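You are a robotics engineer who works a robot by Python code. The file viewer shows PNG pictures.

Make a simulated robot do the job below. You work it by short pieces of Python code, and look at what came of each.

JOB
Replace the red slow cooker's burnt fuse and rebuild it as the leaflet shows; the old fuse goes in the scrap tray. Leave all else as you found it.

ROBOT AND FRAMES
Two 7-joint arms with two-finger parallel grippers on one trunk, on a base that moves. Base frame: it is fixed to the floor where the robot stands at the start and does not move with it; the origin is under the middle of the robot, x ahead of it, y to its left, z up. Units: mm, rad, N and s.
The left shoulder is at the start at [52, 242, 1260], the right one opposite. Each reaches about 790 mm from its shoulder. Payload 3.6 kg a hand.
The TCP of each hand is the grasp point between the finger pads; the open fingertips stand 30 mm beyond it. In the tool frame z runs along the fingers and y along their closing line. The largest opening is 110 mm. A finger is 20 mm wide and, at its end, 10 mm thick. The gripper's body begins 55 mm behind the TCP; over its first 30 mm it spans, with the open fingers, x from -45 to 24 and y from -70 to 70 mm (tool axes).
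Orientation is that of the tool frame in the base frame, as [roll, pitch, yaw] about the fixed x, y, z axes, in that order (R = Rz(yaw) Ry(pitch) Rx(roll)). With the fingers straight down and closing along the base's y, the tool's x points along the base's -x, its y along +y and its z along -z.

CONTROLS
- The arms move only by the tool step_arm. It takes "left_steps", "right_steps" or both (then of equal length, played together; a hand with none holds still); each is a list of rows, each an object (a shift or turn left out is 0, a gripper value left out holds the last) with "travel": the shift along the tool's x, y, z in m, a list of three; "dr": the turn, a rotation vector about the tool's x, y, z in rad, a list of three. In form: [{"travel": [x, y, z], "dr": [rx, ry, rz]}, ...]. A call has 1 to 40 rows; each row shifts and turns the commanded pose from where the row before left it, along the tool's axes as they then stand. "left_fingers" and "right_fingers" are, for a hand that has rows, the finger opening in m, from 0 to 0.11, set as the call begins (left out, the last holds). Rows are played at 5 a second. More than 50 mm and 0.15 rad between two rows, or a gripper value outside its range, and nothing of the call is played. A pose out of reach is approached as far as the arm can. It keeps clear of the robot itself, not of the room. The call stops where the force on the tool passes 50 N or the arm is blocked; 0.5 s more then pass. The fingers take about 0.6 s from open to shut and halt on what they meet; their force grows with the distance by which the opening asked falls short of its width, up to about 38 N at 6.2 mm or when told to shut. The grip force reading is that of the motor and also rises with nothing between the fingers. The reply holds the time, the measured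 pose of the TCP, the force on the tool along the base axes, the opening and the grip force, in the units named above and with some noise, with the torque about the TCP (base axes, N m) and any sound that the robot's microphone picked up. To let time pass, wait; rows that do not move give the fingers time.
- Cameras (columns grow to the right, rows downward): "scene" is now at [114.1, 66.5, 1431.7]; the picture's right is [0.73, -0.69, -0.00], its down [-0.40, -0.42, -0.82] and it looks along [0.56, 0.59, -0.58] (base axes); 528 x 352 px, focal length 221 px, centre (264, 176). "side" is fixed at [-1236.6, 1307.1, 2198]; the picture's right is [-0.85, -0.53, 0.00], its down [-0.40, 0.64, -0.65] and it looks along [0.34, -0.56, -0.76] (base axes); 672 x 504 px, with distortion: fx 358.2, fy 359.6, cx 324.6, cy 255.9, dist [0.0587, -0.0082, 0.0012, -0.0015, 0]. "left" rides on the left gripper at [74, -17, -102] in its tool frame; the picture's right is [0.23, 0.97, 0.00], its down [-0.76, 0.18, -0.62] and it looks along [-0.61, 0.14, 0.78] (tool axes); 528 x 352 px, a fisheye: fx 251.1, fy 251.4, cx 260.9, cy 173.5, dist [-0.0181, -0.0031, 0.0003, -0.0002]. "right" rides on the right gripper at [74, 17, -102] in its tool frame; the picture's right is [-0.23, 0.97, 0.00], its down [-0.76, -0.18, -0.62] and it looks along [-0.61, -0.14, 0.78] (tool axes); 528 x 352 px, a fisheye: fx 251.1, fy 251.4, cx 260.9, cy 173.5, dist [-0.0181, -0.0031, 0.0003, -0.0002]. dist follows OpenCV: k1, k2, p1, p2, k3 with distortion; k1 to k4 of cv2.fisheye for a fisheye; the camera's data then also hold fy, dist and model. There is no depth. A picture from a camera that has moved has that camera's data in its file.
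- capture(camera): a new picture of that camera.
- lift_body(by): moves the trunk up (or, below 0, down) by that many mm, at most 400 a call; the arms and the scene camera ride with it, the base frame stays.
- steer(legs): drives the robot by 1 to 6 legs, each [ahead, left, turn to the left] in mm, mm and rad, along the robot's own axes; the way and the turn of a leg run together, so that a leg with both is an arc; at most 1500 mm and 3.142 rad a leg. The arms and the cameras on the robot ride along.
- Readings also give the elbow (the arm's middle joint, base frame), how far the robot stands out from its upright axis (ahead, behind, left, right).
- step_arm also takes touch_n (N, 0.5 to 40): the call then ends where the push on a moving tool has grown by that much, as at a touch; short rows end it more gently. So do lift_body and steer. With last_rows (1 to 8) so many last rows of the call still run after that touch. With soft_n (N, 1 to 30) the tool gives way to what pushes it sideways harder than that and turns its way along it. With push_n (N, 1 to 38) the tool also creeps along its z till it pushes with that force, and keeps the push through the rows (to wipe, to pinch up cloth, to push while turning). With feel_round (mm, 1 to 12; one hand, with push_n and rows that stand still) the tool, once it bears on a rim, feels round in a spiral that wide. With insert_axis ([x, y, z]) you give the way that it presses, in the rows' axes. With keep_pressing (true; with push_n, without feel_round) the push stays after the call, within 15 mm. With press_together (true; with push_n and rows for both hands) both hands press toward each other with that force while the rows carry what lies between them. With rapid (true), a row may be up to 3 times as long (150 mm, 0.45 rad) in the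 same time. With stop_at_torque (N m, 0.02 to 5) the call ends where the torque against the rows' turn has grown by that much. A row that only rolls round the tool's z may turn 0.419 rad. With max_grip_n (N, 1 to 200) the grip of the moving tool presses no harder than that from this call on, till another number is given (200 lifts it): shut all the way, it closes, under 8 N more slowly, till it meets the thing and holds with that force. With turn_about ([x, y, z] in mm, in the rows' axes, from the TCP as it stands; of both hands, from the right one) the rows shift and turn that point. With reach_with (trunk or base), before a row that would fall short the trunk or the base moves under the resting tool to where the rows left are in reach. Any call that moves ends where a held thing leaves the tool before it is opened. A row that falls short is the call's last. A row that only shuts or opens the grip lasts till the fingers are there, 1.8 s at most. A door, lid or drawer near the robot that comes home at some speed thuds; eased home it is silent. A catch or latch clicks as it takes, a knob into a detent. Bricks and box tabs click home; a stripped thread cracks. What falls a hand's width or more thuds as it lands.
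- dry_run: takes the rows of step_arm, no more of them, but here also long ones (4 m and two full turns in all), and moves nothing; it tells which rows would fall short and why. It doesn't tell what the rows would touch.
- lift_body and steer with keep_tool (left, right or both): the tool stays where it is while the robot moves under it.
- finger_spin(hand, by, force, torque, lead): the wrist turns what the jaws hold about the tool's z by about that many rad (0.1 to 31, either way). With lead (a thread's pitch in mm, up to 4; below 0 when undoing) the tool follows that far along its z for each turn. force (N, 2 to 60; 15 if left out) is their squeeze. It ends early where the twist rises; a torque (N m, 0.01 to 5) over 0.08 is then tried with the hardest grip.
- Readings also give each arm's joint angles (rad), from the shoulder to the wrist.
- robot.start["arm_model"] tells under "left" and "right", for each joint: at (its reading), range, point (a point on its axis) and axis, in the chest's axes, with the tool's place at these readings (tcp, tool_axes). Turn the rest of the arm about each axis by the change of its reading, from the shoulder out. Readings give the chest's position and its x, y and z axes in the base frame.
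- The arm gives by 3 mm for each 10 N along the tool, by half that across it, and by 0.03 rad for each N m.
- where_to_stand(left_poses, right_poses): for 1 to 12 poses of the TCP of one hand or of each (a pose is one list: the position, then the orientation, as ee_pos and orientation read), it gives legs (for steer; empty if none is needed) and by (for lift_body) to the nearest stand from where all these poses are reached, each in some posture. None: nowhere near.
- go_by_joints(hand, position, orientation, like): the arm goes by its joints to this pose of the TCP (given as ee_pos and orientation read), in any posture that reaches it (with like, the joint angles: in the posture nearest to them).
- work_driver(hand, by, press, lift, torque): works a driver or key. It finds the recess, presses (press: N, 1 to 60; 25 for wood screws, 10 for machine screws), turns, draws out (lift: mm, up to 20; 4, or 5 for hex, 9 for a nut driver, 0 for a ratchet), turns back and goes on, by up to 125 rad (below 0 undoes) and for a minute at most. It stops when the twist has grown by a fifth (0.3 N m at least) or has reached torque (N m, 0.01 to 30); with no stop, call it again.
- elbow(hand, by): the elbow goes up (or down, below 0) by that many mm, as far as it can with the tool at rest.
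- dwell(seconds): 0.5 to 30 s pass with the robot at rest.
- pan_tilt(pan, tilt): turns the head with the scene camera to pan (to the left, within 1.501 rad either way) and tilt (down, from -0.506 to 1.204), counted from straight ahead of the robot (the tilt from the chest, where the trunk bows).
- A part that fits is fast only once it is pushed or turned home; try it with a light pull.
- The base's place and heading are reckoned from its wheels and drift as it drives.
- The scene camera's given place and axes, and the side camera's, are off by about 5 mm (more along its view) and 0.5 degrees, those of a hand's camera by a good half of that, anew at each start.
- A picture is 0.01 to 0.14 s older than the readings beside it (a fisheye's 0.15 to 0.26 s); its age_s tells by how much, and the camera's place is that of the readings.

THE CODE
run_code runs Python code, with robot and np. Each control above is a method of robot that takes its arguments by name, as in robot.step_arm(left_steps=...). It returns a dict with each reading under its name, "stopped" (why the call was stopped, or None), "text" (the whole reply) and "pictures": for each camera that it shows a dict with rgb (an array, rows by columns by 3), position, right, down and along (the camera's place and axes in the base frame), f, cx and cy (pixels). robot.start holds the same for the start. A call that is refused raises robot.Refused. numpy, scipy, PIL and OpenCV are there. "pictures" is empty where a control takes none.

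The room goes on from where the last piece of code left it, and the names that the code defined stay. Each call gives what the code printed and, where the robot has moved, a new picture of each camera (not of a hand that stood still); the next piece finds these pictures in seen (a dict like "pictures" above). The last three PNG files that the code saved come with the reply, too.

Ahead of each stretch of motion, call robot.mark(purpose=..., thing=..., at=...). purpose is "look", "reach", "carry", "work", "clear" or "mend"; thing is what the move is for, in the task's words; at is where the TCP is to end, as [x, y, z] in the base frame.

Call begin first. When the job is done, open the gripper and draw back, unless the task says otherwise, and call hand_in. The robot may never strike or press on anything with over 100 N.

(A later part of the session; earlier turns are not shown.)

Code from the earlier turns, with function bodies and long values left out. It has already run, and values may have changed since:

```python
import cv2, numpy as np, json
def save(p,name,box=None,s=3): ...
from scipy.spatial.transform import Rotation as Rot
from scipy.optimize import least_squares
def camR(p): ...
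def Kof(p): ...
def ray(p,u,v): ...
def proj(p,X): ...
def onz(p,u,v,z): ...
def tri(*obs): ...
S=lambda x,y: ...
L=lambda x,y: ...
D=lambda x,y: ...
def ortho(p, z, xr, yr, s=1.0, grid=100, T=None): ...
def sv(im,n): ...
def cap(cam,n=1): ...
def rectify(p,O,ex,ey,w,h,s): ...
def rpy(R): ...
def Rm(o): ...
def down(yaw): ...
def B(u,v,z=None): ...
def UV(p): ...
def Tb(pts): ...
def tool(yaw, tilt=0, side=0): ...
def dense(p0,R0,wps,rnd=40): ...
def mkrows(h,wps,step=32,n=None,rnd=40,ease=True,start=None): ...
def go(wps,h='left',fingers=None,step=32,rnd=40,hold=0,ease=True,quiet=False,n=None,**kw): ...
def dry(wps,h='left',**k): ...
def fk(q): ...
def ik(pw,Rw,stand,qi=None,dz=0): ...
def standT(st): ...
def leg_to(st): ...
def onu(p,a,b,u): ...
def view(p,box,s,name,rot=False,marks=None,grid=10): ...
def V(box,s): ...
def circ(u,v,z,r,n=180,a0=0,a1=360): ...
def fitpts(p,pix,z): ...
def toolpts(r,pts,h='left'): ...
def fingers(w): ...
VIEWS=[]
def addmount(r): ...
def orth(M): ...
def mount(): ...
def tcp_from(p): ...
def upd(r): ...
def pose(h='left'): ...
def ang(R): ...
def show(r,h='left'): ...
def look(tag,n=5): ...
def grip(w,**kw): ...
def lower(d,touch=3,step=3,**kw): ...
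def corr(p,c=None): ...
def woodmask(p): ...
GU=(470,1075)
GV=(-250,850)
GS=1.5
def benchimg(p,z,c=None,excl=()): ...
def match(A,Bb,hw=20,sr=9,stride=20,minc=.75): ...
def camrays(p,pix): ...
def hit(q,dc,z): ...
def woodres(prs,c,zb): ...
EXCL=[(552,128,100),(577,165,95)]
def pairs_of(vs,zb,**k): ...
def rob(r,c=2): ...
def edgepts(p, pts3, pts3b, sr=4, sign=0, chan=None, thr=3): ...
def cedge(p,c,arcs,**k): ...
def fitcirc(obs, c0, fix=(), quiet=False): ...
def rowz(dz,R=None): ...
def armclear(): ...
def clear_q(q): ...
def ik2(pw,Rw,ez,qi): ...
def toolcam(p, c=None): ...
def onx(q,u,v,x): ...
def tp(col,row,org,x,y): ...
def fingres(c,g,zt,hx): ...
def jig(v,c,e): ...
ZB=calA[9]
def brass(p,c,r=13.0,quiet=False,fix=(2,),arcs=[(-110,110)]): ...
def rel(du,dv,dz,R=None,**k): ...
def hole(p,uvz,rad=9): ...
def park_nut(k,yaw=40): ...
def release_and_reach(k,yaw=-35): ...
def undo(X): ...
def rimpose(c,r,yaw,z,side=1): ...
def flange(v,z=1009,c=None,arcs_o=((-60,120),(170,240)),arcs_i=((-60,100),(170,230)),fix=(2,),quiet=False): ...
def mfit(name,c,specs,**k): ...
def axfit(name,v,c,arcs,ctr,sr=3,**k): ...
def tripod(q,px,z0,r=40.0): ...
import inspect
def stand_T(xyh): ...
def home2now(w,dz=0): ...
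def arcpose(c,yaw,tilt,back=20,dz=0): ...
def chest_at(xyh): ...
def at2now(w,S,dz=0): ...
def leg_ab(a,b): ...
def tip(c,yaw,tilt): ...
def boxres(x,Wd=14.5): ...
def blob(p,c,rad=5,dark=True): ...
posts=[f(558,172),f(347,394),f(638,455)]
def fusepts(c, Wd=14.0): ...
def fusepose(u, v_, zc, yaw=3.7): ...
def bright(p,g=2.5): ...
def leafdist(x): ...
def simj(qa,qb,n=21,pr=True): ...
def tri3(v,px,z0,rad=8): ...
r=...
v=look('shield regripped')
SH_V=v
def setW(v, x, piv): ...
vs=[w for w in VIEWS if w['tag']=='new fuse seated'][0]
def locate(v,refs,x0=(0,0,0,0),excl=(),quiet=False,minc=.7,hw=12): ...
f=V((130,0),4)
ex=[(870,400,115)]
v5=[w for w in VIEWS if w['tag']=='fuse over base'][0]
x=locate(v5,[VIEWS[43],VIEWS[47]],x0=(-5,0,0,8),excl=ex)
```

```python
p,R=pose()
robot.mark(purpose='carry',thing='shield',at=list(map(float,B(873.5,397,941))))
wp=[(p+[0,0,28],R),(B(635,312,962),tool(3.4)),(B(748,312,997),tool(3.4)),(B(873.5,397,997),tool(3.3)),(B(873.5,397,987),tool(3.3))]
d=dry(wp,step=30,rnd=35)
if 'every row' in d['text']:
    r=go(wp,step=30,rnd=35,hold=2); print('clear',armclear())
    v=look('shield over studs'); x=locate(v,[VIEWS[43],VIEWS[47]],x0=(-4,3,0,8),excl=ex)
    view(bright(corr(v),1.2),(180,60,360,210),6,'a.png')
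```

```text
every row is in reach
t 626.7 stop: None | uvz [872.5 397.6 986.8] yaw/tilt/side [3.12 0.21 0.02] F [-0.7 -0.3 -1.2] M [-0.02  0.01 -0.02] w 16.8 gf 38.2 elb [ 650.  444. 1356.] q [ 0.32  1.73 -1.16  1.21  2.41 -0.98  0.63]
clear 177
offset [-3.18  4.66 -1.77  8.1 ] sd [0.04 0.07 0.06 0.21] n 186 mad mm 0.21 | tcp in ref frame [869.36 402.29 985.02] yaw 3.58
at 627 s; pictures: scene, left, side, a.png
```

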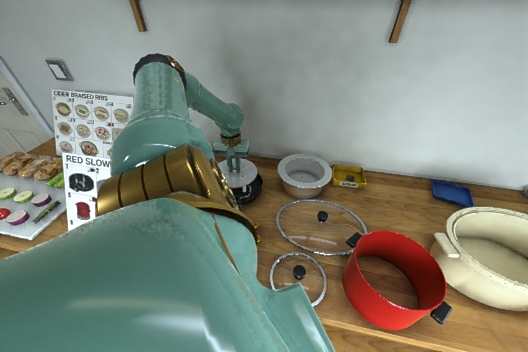

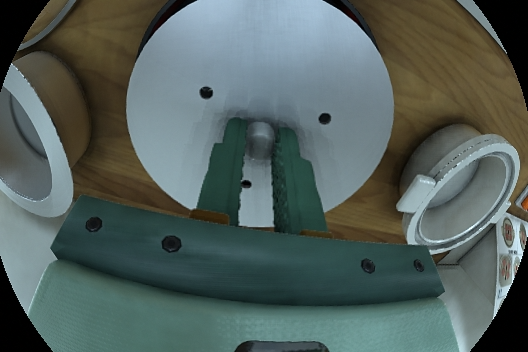

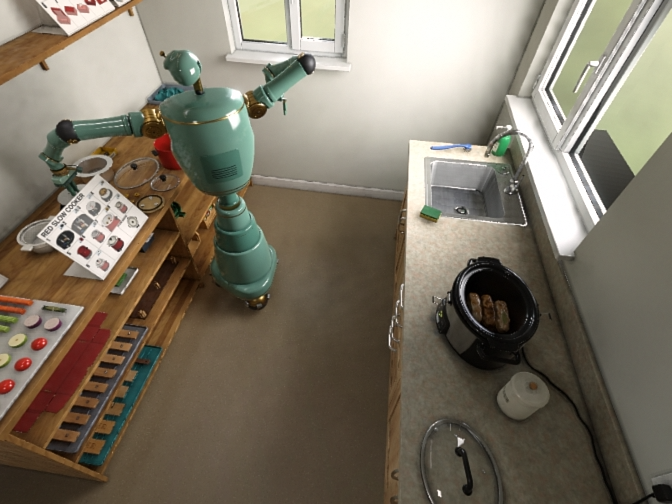

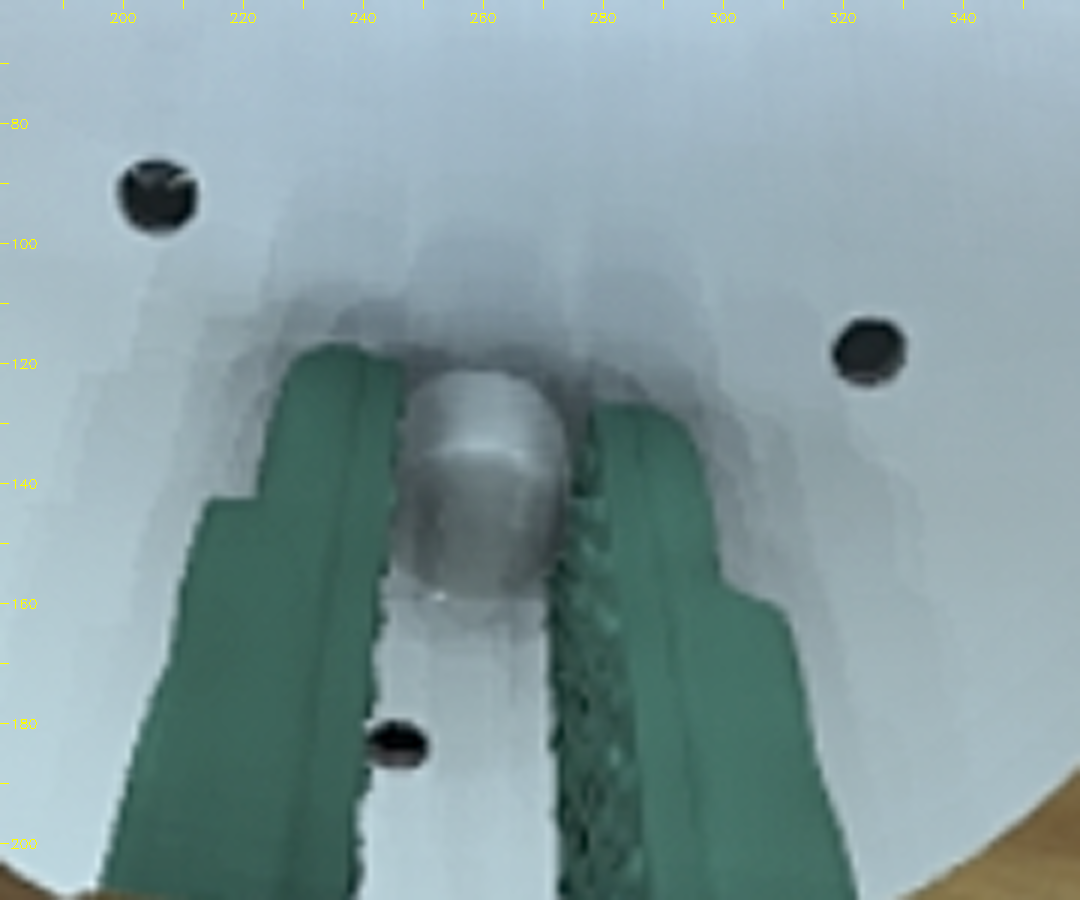

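```python
p,R=pose(); R2=tool(ang(R)[0]+.27); p1=p+B(.2,-1.8,-4); Z0=p[2]
r=go([(p1,R2),(p1-[0,0,43],R2)],n=14,ease=False,rnd=1,touch_n=3)
print('sunk',Z0-pose()[0][2])
v=look('shield lowered'); x=locate(v,[VIEWS[43],VIEWS[45]],x0=x,excl=ex)
view(bright(corr(v),1.2),(180,60,360,210),6,'a.png')
```

```text
t 628.0 stop: stopped in row 4 (left hand): the force on the tool changed by as much as was asked; the commanded pose now lies on the row's line, as far along as the tool got | uvz [872.8 395.4 979.5] yaw/tilt/side [ 3.65 -0.31 -0.05] F [ 0.3  0.5 -2.1] M [ 0.03 -0.01  0.  ] w 16.8 gf 38.2 elb [ 651.  442. 1347.] q [ 0.32  1.7  -1.16  1.19  2.41 -1.    0.63]
  >> stopped in row 4 (left hand): the force on the tool changed by as much as was asked; the commanded pose now lies on the row's line, as far along as the tool got
sunk 7.277228822444158
offset [-2.62  5.53 -0.39  8.76] sd [0.02 0.05 0.05 0.16] n 163 mad mm 0.19 | tcp in ref frame [870.21 400.94 979.12] yaw 4.15
at 628 s; pictures: scene, left, side, a.png
```

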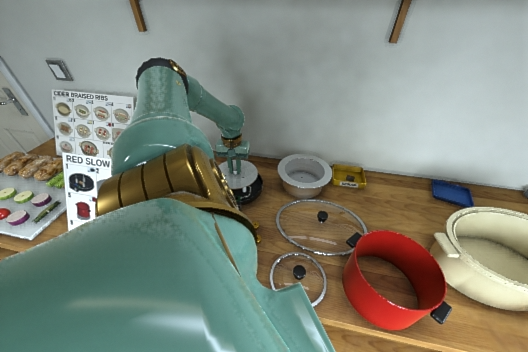

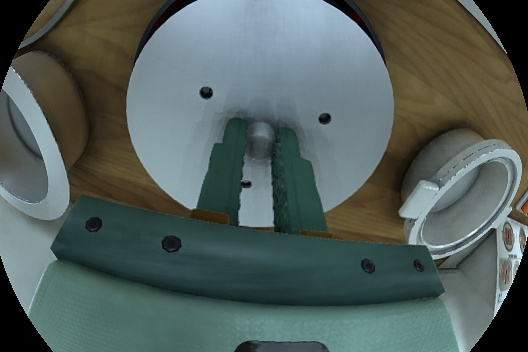

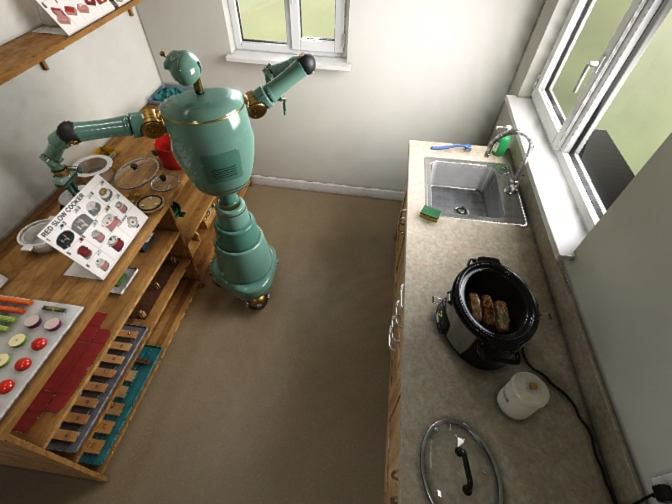

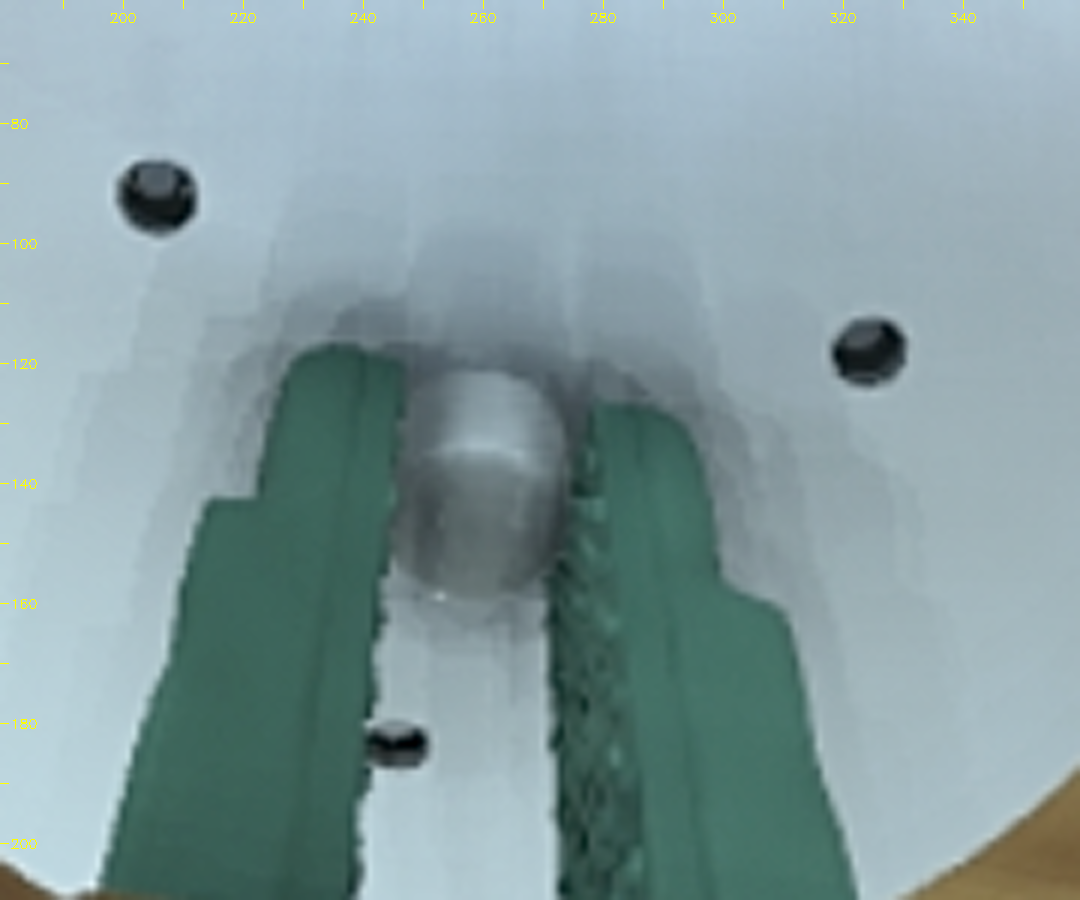

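```python
v=look('shield on tips',n=12)
def holecrops(v,pxs,g=2.2,s=18,h=11):
    ims=[]
    for c in pxs:
        x0,y0=int(round(c[0]))-h,int(round(c[1]))-h
        im=np.clip(255*(v['rgb'][y0:y0+2*h+1,x0:x0+2*h+1]/255.*g)**.75,0,255).astype(np.uint8); ims.append(cv2.resize(im,None,fx=s,fy=s,interpolation=cv2.INTER_CUBIC))
    return np.hstack(ims)
HPX=[(206,92),(325,118),(246,184)]
sv(np.vstack([holecrops(w,HPX,g=1.3) for w in (v,VIEWS[46],VIEWS[47])]),'a.png')
# stud geometry from the earlier views
view(corr(VIEWS[44]),(170,70,350,230),6,'b.png')
```

```text
at 628 s; pictures: a.png, b.png
```

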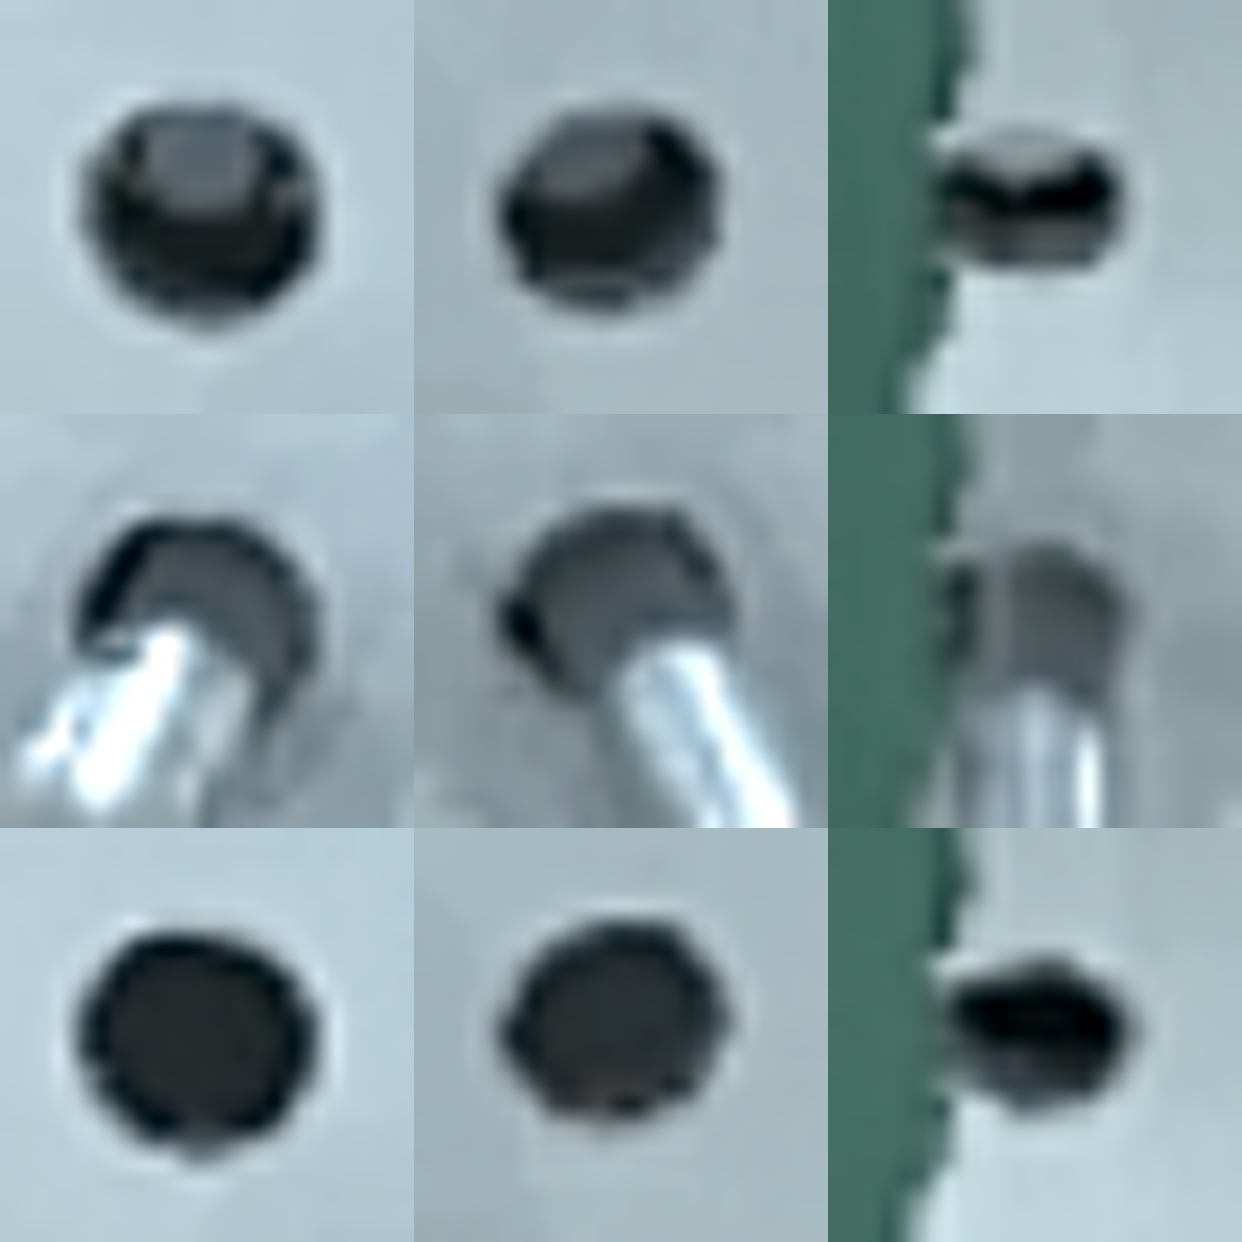

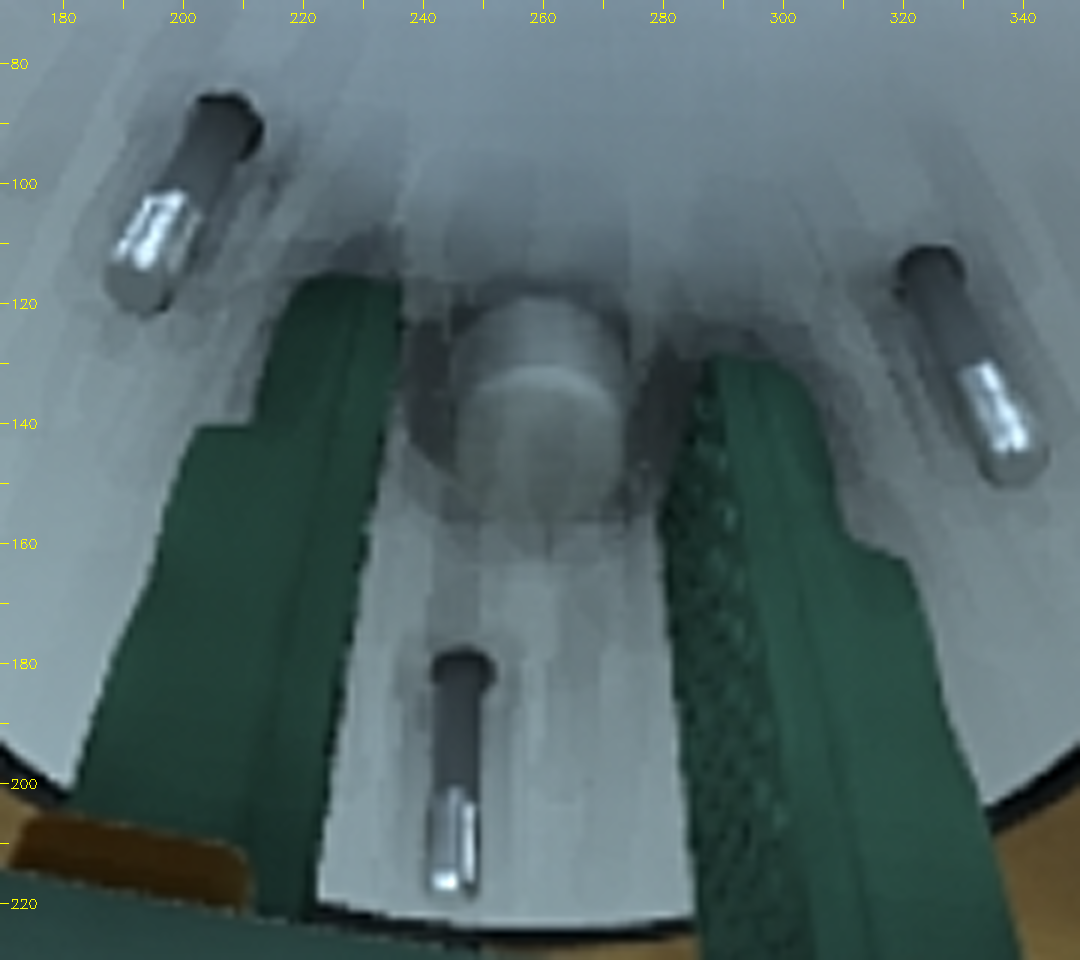

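```python
q=corr(v); p,R=pose()
def cp(i,x,y,pxs=HPX,s=18,h=11): return (int(round(pxs[i][0]))-h+(x-i*(2*h+1)*s+.5)/s-.5,int(round(pxs[i][1]))-h+(y+.5)/s-.5)
hl=[cp(0,202,213),cp(1,610,210),cp(2,1030,200)]; tp=[cp(0,200,158),cp(1,586,148),cp(2,1024,142)]
zt=p[2]-31
Hh=np.array([UV(onz(q,*a,zt))[:2] for a in hl]); print('holes',Hh.round(2),np.linalg.norm(Hh-Hh.mean(0),axis=1).round(2))
for d_ in (2,3,4,5,6):
    T_=np.array([UV(onz(q,*a,zt-d_))[:2] for a in tp]); print(d_,(T_-Hh).round(2).tolist(),'mean',(T_-Hh).mean(0).round(2),'dr',(np.linalg.norm(T_-T_.mean(0),axis=1)-np.linalg.norm(Hh-Hh.mean(0),axis=1)).mean().round(2))
# stud tip height from the picture before the shield came off
g=V((170,70),6); q44=corr(setW(VIEWS[44],[.28,-.43,2.9,1.2],tcp_from(VIEWS[44])[0]))
tripod(q44,[g(137,285),g(1015,460),g(452,880)],942); tripod(q44,[g(228,130),g(930,280),g(464,672)],910)
```

```text
holes [[854.69 359.4 ]
 [850.58 427.96]
 [911.47 397.06]] [39.52 39.6  39.29]
2 [[-0.97, -0.67], [-1.06, -0.86], [-1.05, -0.6]] mean [-1.03 -0.71] dr -0.06
3 [[-0.58, -0.79], [-0.7, -0.47], [-0.22, -0.44]] mean [-0.5  -0.57] dr 0.24
4 [[-0.19, -0.92], [-0.34, -0.07], [0.6, -0.28]] mean [ 0.02 -0.42] dr 0.54
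5 [[0.2, -1.05], [0.02, 0.32], [1.42, -0.12]] mean [ 0.55 -0.28] dr 0.84
6 [[0.59, -1.17], [0.38, 0.72], [2.25, 0.04]] mean [ 1.08 -0.14] dr 1.14
z 941.4 centre [870.78 400.84] radii [40.3  40.39 39.31] angles [4.87 3.19 3.91]
z 909.0 centre [870.53 401.01] radii [39.95 40.1  39.95] angles [3.85 3.73 3.6 ]
at 628 s; pictures: none, as the robot has not moved
```

```python
p,R=pose(); Z0=p[2]
rows=[{'travel':[float(a) for a in R.T@B(-1.0,-.65,0)/1000]}]+[rowz(-1.5,R)]*3+[rowz(-3.6,R)]*10
r=upd(robot.step_arm(left_steps=rows,touch_n=4)); show(r)
print('sunk',Z0-pose()[0][2])
v=look('shield lowered 2'); x=locate(v,[VIEWS[43],VIEWS[45]],x0=x,excl=ex)
view(bright(corr(v),1.2),(170,70,350,230),6,'a.png')
```

```text
t 631.6 stop: stopped in row 14 (left hand): the force on the tool changed by as much as was asked; the commanded pose now lies on the row's line, as far along as the tool got | uvz [872.5 395.7 941.8] yaw/tilt/side [ 3.56 -0.29 -0.11] F [ 0.6  1.4 -1.8] M [ 0.01 -0.04 -0.01] w 16.8 gf 38.0 elb [ 658.  435. 1320.] q [ 0.31  1.61 -1.16  1.1   2.38 -0.96  0.6 ]
  >> stopped in row 14 (left hand): the force on the tool changed by as much as was asked; the commanded pose now lies on the row's line, as far along as the tool got
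sunk 37.69897281716078
offset [-2.68  4.62  0.04  9.44] sd [0.02 0.04 0.03 0.14] n 143 mad mm 0.17 | tcp in ref frame [869.77 400.33 941.84] yaw 4.1
at 632 s; pictures: scene, left, side, a.png
```

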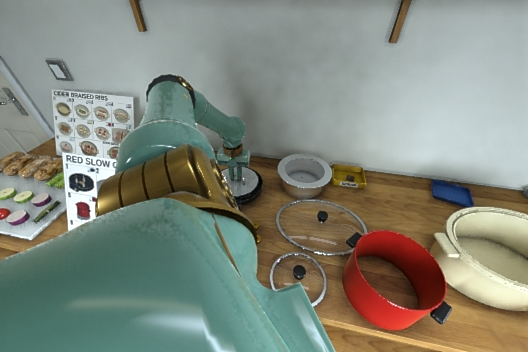

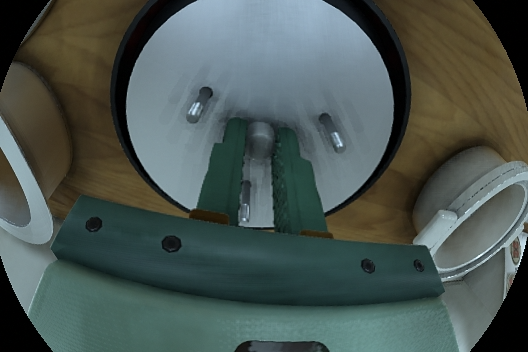

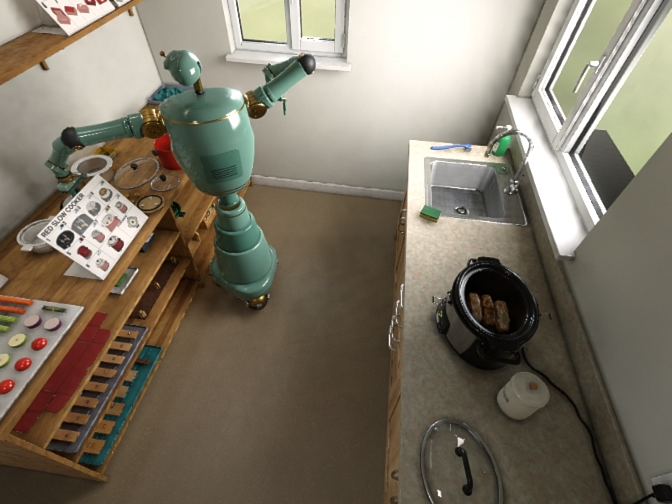

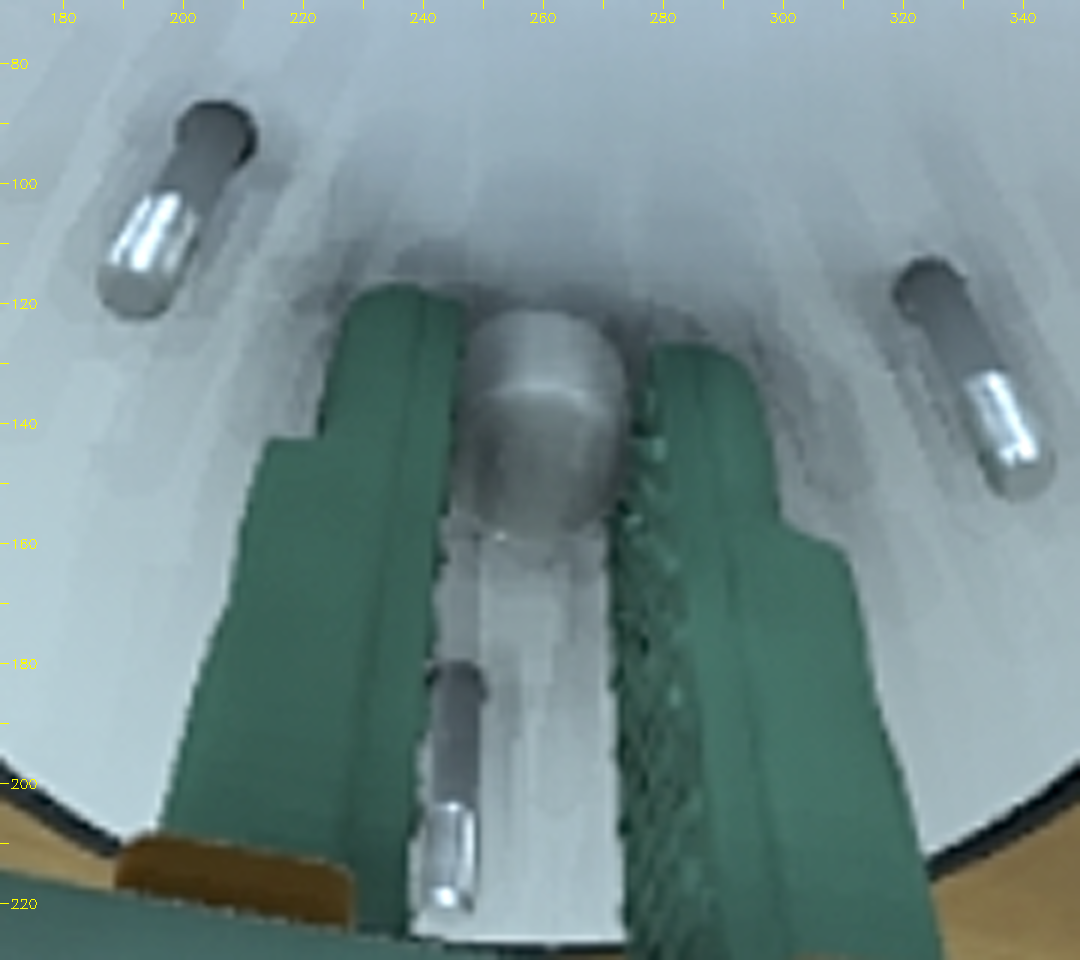

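```python
p,R=pose()
robot.mark(purpose='clear',thing='shield',at=list(map(float,p+[0,0,60])))
r=grip(30)
v=look('shield released again'); SH_DONE=v
robot.mark(purpose='reach',thing='heater',at=list(map(float,B(565.3,272.6,903.5))))
wp=[(p+[0,0,62],R),(B(745,300,1003),tool(10)),(B(575,273,965),tool(19.7)),(B(565.3,272.6,930),tool(19.7))]
d=dry(wp,step=34,rnd=25)
if 'every row' in d['text']:
    r=go(wp,fingers=42,step=34,rnd=25,hold=2); print('clear',armclear())
    v=look('over parked heater')
    x=locate(v,[VIEWS[41],VIEWS[42]],x0=(-2.5,2.6,0,8),excl=[(548,317,95),(552,128,100)])
for i in range(36,43):
    p_,R_=tcp_from(VIEWS[i]); print(i,VIEWS[i]['tag'],UV(p_).round(1),ang(R_).round(1),VIEWS[i]['w'])
save(VIEWS[42],'a.png',s=2); save(v,'b.png',s=2); save(VIEWS[40],'c.png',s=2)
```

```text
t 632.1 stop: None | uvz [871.8 395.6 941.4] yaw/tilt/side [ 3.58 -0.3  -0.09] F [-0.3  0.8  0.8] M [-0.   -0.01  0.  ] w 29.7 gf 0.1 elb [ 653.  435. 1321.] q [ 0.31  1.61 -1.17  1.1   2.38 -0.96  0.61]
every row is in reach
t 635.7 stop: None | uvz [564.9 272.8 928.9] yaw/tilt/side [19.75  0.23  0.25] F [ 0.5 -0.7 -0.9] M [-0.01 -0.01  0.01] w 41.9 gf 0.0 elb [ 652.  438. 1339.] q [ 0.06  1.68 -1.14  2.37  0.88 -0.93  2.74]
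clear 117
no match
36 over heater [848.7 357.7 989.6] [-25.7   0.2   0.1] 46.5
37 astride heater [848.8 356.8 951.4] [-25.1  -0.    0.4] 42.2
38 heater gripped [849.1 356.9 950.7] [-25.2  -0.4   0.2] 33.1
39 heater lifted 12 [850.8 357.8 963.7] [-25.2  -0.3   0.1] 33.1
40 heater lifted 50 [851.3 356.8 999.4] [-25.1  -0.3   0.1] 33.1
41 heater down [562.3 275.  903.9] [20.1  0.1  0.1] 33.1
42 heater released [562.5 275.3 903.5] [20.1  0.1  0.1] 42.6
at 636 s; pictures: scene, left, side, a.png, b.png, c.png
```

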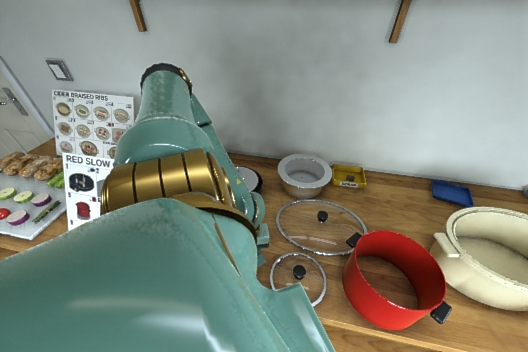

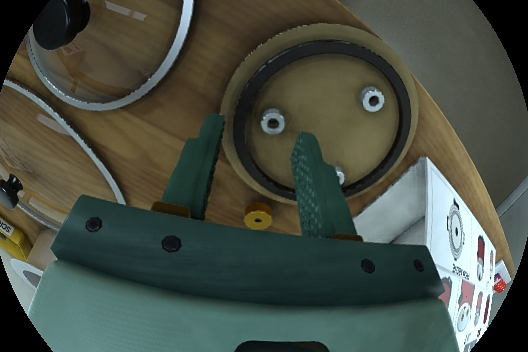

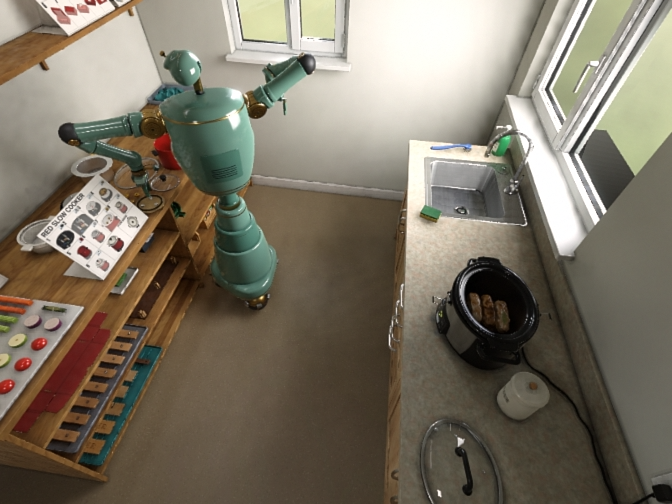

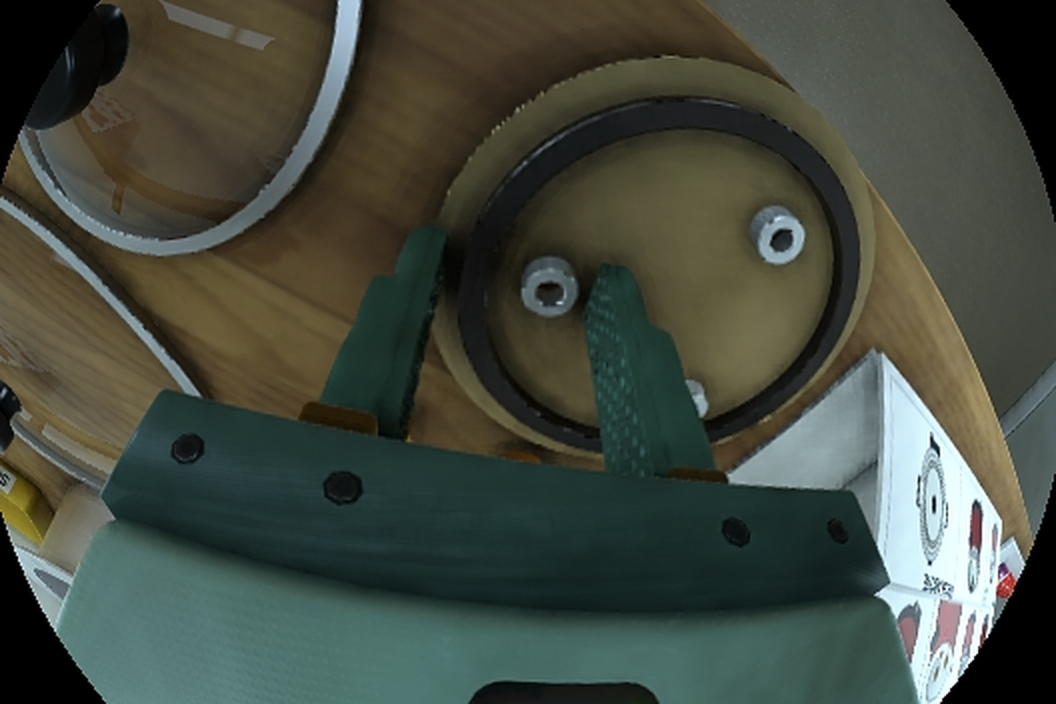

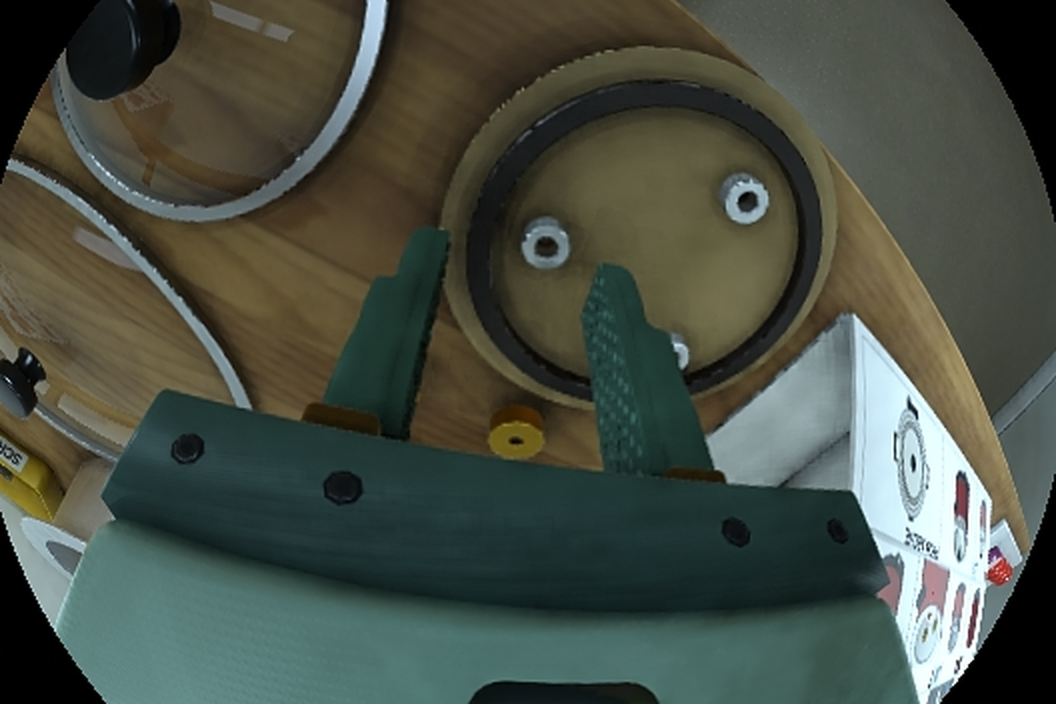

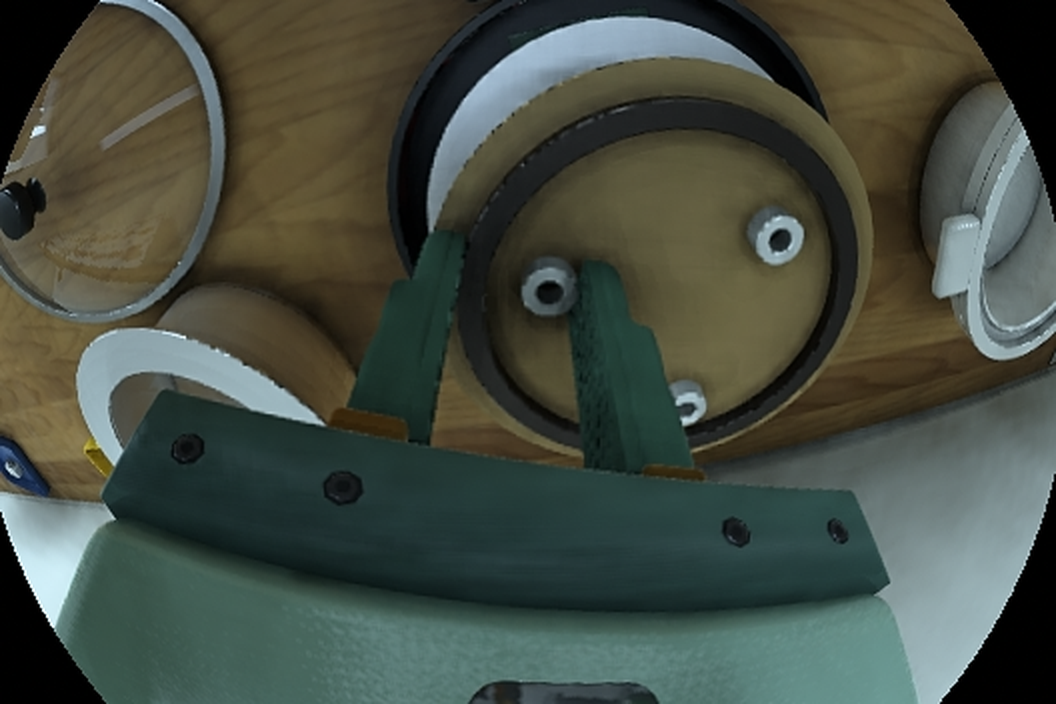

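```python
def two(v,px,z0,rad=4.5,pr=True):
    q=corr(v); px=[blob(v,p,rad) for p in px]; p,R=tcp_from(v)
    g=lambda z: np.array([UV(onz(q,*a,z))[:2] for a in px]); d=lambda z: np.linalg.norm(g(z)[0]-g(z)[1])-69.28
    z=z0
    for i in range(4): z-=d(z)/(d(z+.5)-d(z-.5))
    X=g(z); a=np.degrees(np.arctan2(*(X[1]-X[0])[::-1])); T=R.T@(B(*X[0],z)-p)
    if pr: print(v['tag'],'z %.1f'%z,'boss0',X[0].round(2),'ang %.2f'%a,'| in tool',T.round(2),'ang %.2f'%(a-ang(R)[0]),np.round(px,1).tolist())
    return np.r_[X[0],z],a,T,a-ang(R)[0]
b0,a0,_,_=two(v,[(273,122.5),(373.5,100.5)],880,4.5)
for i in (38,40,41,42): _,_,T0,da0=two(VIEWS[i],[(274.5,146),(390.5,120)],UV(tcp_from(VIEWS[i])[0])[2]-23,5.5)
Rt=tool(a0-da0); pt=B(*b0)-Rt@T0; print('target',UV(pt).round(2),a0-da0,'now',UV(pose()[0]).round(2))
```

```text
over parked heater z 880.1 boss0 [560.9 280.6] ang 139.12 | in tool [ 1.31  8.52 48.88] ang 119.37 [[272.9, 122.3], [373.2, 99.9]]
heater gripped z 923.8 boss0 [854.83 367.46] ang 95.03 | in tool [-0.86 11.95 26.96] ang 120.27 [[279.1, 143.7], [389.3, 117.1]]
heater lifted 50 z 978.3 boss0 [854.13 364.54] ang 94.15 | in tool [ 0.63  8.12 21.11] ang 119.26 [[273.8, 145.7], [389.6, 119.6]]
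heater down z 883.0 boss0 [558.37 281.94] ang 139.26 | in tool [ 1.33  7.83 20.97] ang 119.12 [[273.7, 144.7], [390.0, 119.0]]
heater released z 883.0 boss0 [558.45 282.23] ang 139.07 | in tool [ 1.46  7.8  20.54] ang 118.94 [[273.7, 144.9], [390.3, 119.4]]
target [564.97 273.77 900.6 ] 20.184131826240957 now [564.9  272.76 928.9 ]
at 636 s; pictures: none, as the robot has not moved
```

```python
p,R=pose(); Rt=tool(20.1)
r=go([(B(565.1,273.7,915),Rt),(B(565.1,273.7,901.2),Rt)],step=7,rnd=4,touch_n=4,hold=1)
if r['stopped'] is None: r=grip(0)
v=look('heater regripped'); two(v,[(274.5,146),(390.5,120)],880,5.5)
```

```text
t 637.4 stop: None | uvz [566.2 273.9 902.1] yaw/tilt/side [19.64 -0.35 -0.12] F [-0.1  0.3 -0.2] M [0.01 0.02 0.01] w 41.9 gf 0.0 elb [ 652.  439. 1316.] q [ 0.04  1.61 -1.16  2.29  0.83 -0.9   2.72]
t 638.2 stop: None | uvz [565.8 273.7 902. ] yaw/tilt/side [20.01 -0.38 -0.05] F [ 0.5 -0.2  1. ] M [ 0.05 -0.    0.02] w 32.7 gf 37.4 elb [ 652.  439. 1316.] q [ 0.04  1.61 -1.16  2.29  0.84 -0.9   2.73]
heater regripped z 881.3 boss0 [560.62 279.9 ] ang 139.05 | in tool [ 2.59  7.63 20.69] ang 119.03 [[273.9, 143.0], [390.7, 117.3]]
at 638 s; pictures: scene, left, side
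```

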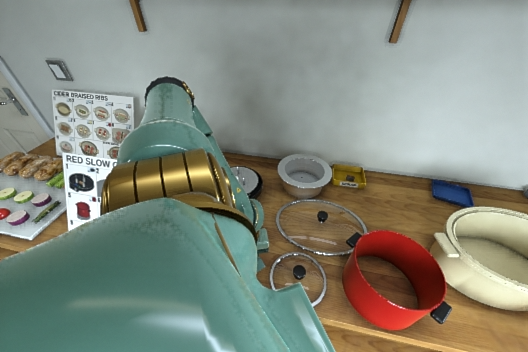

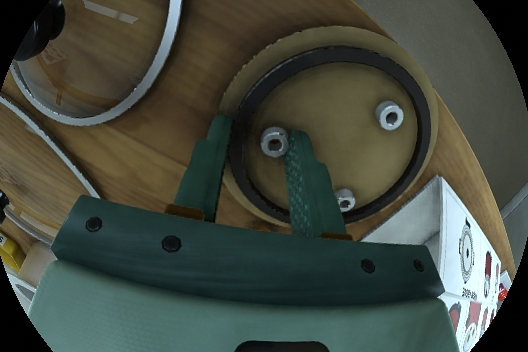

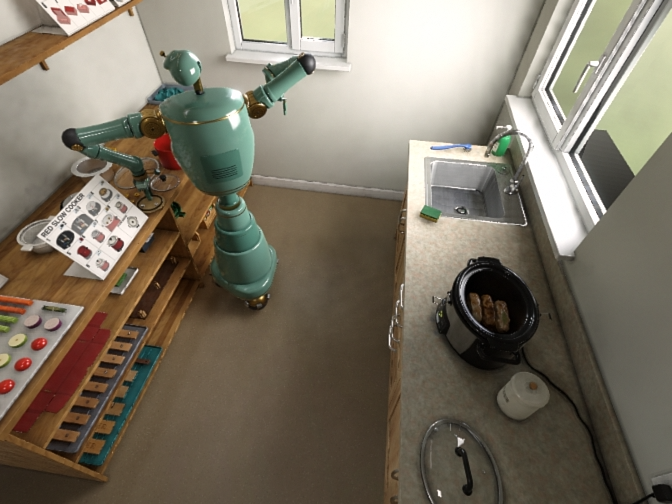

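```python
p,R=pose(); HT=np.array([2.59,7.63,20.69]); HA=119.03
def heatpose(n0,a,z):
    Rt=tool(a-HA); q=B(*n0,0)-Rt@HT; q[2]=z; return (q,Rt)
w=heatpose((851.8+2.4,364.15-4.5),93.5,993); print(UV(w[0]),ang(w[1]))
robot.mark(purpose='carry',thing='heater',at=list(map(float,w[0]-[0,0,42])))
wp=[(p+[0,0,30],R),(B(640,268,968),tool(10)),(B(755,270,1006),tool(-5)),(w[0]+[0,0,12],w[1]),w]
d=dry(wp,step=30,rnd=35)
if 'every row' in d['text']:
    r=go(wp,step=30,rnd=35,hold=2); print('clear',armclear())
    v=look('heater over studs'); b0,a0,T_,da=two(v,[(274.5,144),(390.5,118)],972,5.5)
    x=locate(v,[VIEWS[43],VIEWS[47]],x0=(-2.5,4.5,0,8),excl=ex)
    x2=locate(v,[VIEWS[39],VIEWS[40]],x0=(-2.5,4.5,0,8),excl=ex)
    for i in (38,39,40): print(i,'in 43'); locate(VIEWS[i],[VIEWS[43],VIEWS[47]],excl=ex)
```

```text
[853.249 351.649 993.   ] [-25.53  -0.     0.  ]
every row is in reach
t 641.7 stop: None | uvz [852.  352.  993.7] yaw/tilt/side [-25.44   0.3    0.06] F [-0.  -0.3 -2.2] M [-0.08  0.05  0.01] w 32.7 gf 38.0 elb [ 647.  443. 1368.] q [ 0.27  1.77 -1.05  1.4   2.26 -0.96  0.35]
clear 179
heater over studs z 972.3 boss0 [854.39 360.24] ang 94.36 | in tool [ 1.46  8.45 21.41] ang 119.80 [[274.8, 144.3], [390.7, 117.6]]
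offset [-2.28  4.62 -0.23 11.07] sd [0.06 0.1  0.12 0.26] n 46 mad mm 0.16 | tcp in ref frame [849.68 356.63 993.48] yaw -24.81
offset [-1.59  4.9   0.2  11.49] sd [0.06 0.09 0.11 0.34] n 167 mad mm 0.48 | tcp in ref frame [850.37 356.91 993.92] yaw -24.78
38 in 43
offset [ 0.99  0.03 -0.46  0.01] sd [0.09 0.1  0.11 0.42] n 44 mad mm 0.23 | tcp in ref frame [850.06 356.88 950.26] yaw -25.24
39 in 43
offset [-0.09 -1.37 -1.72  0.15] sd [0.1  0.13 0.15 0.46] n 53 mad mm 0.26 | tcp in ref frame [850.76 356.4  961.95] yaw -25.18
40 in 43
offset [-0.85 -0.15 -0.13 -0.44] sd [0.07 0.11 0.13 0.27] n 47 mad mm 0.21 | tcp in ref frame [850.48 356.69 999.26] yaw -25.14
at 642 s; pictures: scene, left, side
```

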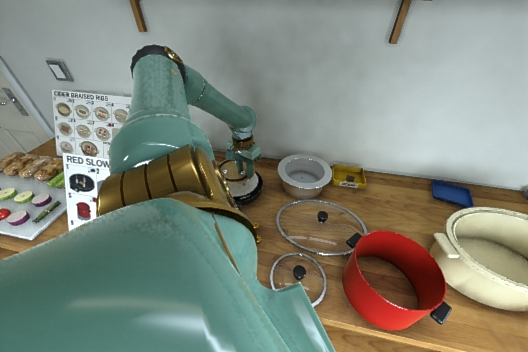

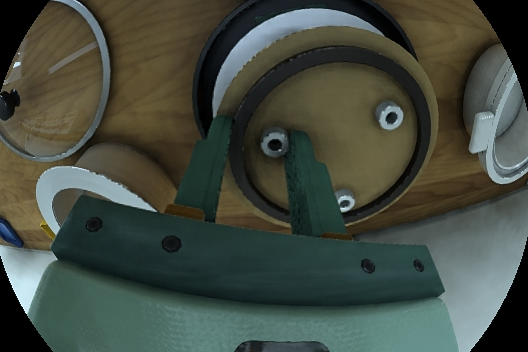

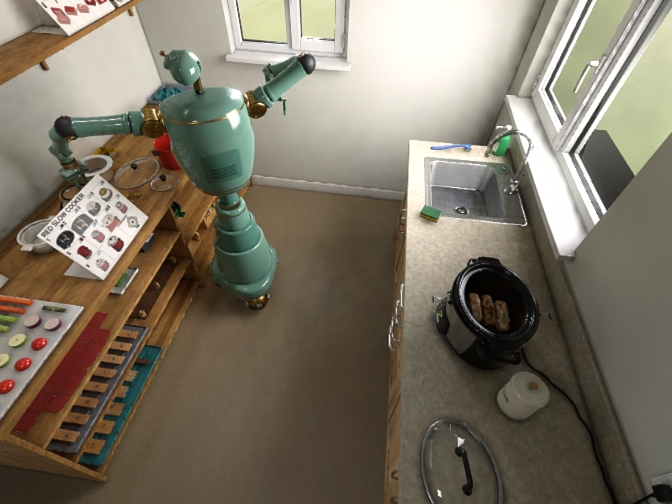

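```python
def inhand(va,vb,zt,c,r,rmin=0,s=2.,excl=None,show_=None):
    # shift and turn of a held part from view va to view vb, in tool axes, on the plane z=zt
    xs=np.arange(c[0]-r,c[0]+r,1/s); ys=np.arange(c[1]-r,c[1]+r,1/s); X,Y=np.meshgrid(xs,ys,indexing='ij')
    def im(v):
        q=toolcam(v); uv=proj(q,np.c_[X.ravel(),Y.ravel(),np.full(X.size,zt)]).astype(np.float32); mx,my=uv[:,0].reshape(X.shape),uv[:,1].reshape(X.shape)
        rgb=cv2.GaussianBlur(v['rgb'],(0,0),.8).astype(float); fing=(rgb[...,1]>rgb[...,0]*1.22)&(rgb[...,1]>rgb[...,2]*1.02)
        yy,xx=np.mgrid[:352,:528]; fing|=yy>190+(xx-80)*.1; fing[:2]=True
        m=cv2.remap(1-cv2.dilate(fing.astype(np.uint8),np.ones((7,7),np.uint8)),mx,my,cv2.INTER_NEAREST)
        g=np.log(cv2.remap(v['rgb'].astype(np.float32).mean(2),mx,my,cv2.INTER_CUBIC)+10)
        return cv2.GaussianBlur(g,(0,0),1.5)-cv2.GaussianBlur(g,(0,0),8),m
    (a,ma),(b,mb)=im(va),im(vb); rr=np.hypot(X-c[0],Y-c[1]); m=(ma*mb*(rr<r-2)*(rr>rmin)).astype(np.uint8)
    Wm=np.eye(2,3,dtype=np.float32); cc,Wm=cv2.findTransformECC(a,b,Wm,cv2.MOTION_EUCLIDEAN,(3,200,1e-6),m,1)
    ctr=np.array([r*s,r*s,1]); dd=(Wm@ctr-ctr[:2])/s
    out=np.array([dd[1],dd[0],-np.degrees(np.arctan2(Wm[1,0],Wm[0,0]))]); print('in-hand shift of centre (tool x,y, turn about tool z)',out.round(2),'cc',round(cc,2)); return out
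for i in (38,39,40,41): o=inhand(VIEWS[i],v,23,(1,48),70)
o=inhand(VIEWS[-2],v,23,(1,48),70)
sv(np.hstack([cv2.resize(w['rgb'][100:170,245:420],None,fx=4,fy=4,interpolation=cv2.INTER_CUBIC) for w in (VIEWS[39],v)]),'a.png')
```

```text
in-hand shift of centre (tool x,y, turn about tool z) [ 1.11  0.68 -0.38] cc 0.83
in-hand shift of centre (tool x,y, turn about tool z) [ 1.2   0.75 -0.5 ] cc 0.89
in-hand shift of centre (tool x,y, turn about tool z) [ 1.15  0.72 -0.51] cc 0.95
in-hand shift of centre (tool x,y, turn about tool z) [ 0.79  0.55 -0.52] cc 0.9
in-hand shift of centre (tool x,y, turn about tool z) [-0.07 -0.16  0.09] cc 0.92
at 642 s; pictures: a.png
```

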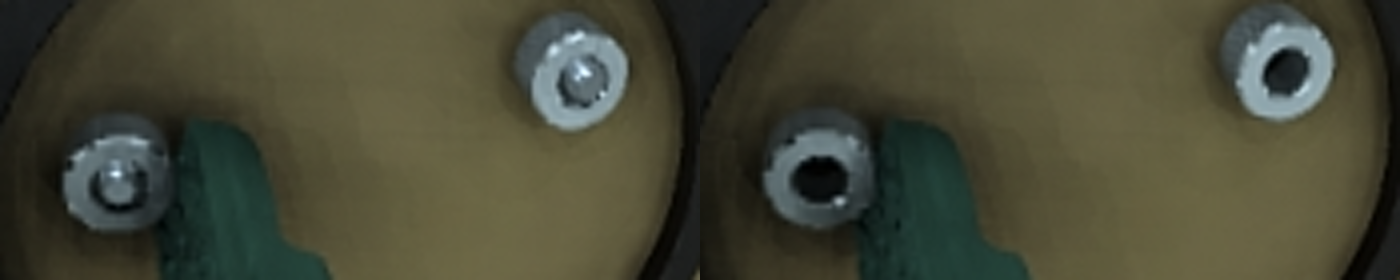

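```python
def fine(du,dv,dyaw,dz0,steps,touch=4,level=False):
    p,R=pose(); R2=Rot.from_euler('z',np.radians(dyaw)).as_matrix()@R
    if level: R2=tool(ang(R)[0]+dyaw)
    rows=[{'travel':[float(a) for a in R.T@B(du,dv,dz0)/1000],'dr':[float(a) for a in Rot.from_matrix(R.T@R2).as_rotvec()]}]+[rowz(-s,R2) for s in steps]
    r=upd(robot.step_arm(left_steps=rows,touch_n=touch)); show(r); print('sunk',round(p[2]-pose()[0][2],1)); return r
r=fine(.7,-1.6,-.65,-2,[2]*4+[3.7]*10)
v=look('heater lowered'); x=locate(v,[VIEWS[43],VIEWS[47]],x0=x,excl=ex)
view(corr(v),(220,70,440,230),5,'a.png')
```

```text
t 645.2 stop: stopped in row 15 (left hand): the force on the tool changed by as much as was asked; the commanded pose now lies on the row's line, as far along as the tool got | uvz [852.7 350.4 954.8] yaw/tilt/side [-26.12   0.38   0.17] F [-0.5  0.9 -2. ] M [-0.08  0.11  0.02] w 32.6 gf 38.2 elb [ 653.  437. 1337.] q [ 0.25  1.66 -1.05  1.32  2.2  -0.92  0.33]
  >> stopped in row 15 (left hand): the force on the tool changed by as much as was asked; the commanded pose now lies on the row's line, as far along as the tool got
sunk 39.0
offset [-2.22  4.57 -2.    7.06] sd [0.08 0.1  0.11 0.39] n 45 mad mm 0.27 | tcp in ref frame [850.52 354.98 952.76] yaw -25.71
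at 645 s; pictures: scene, left, side, a.png
```

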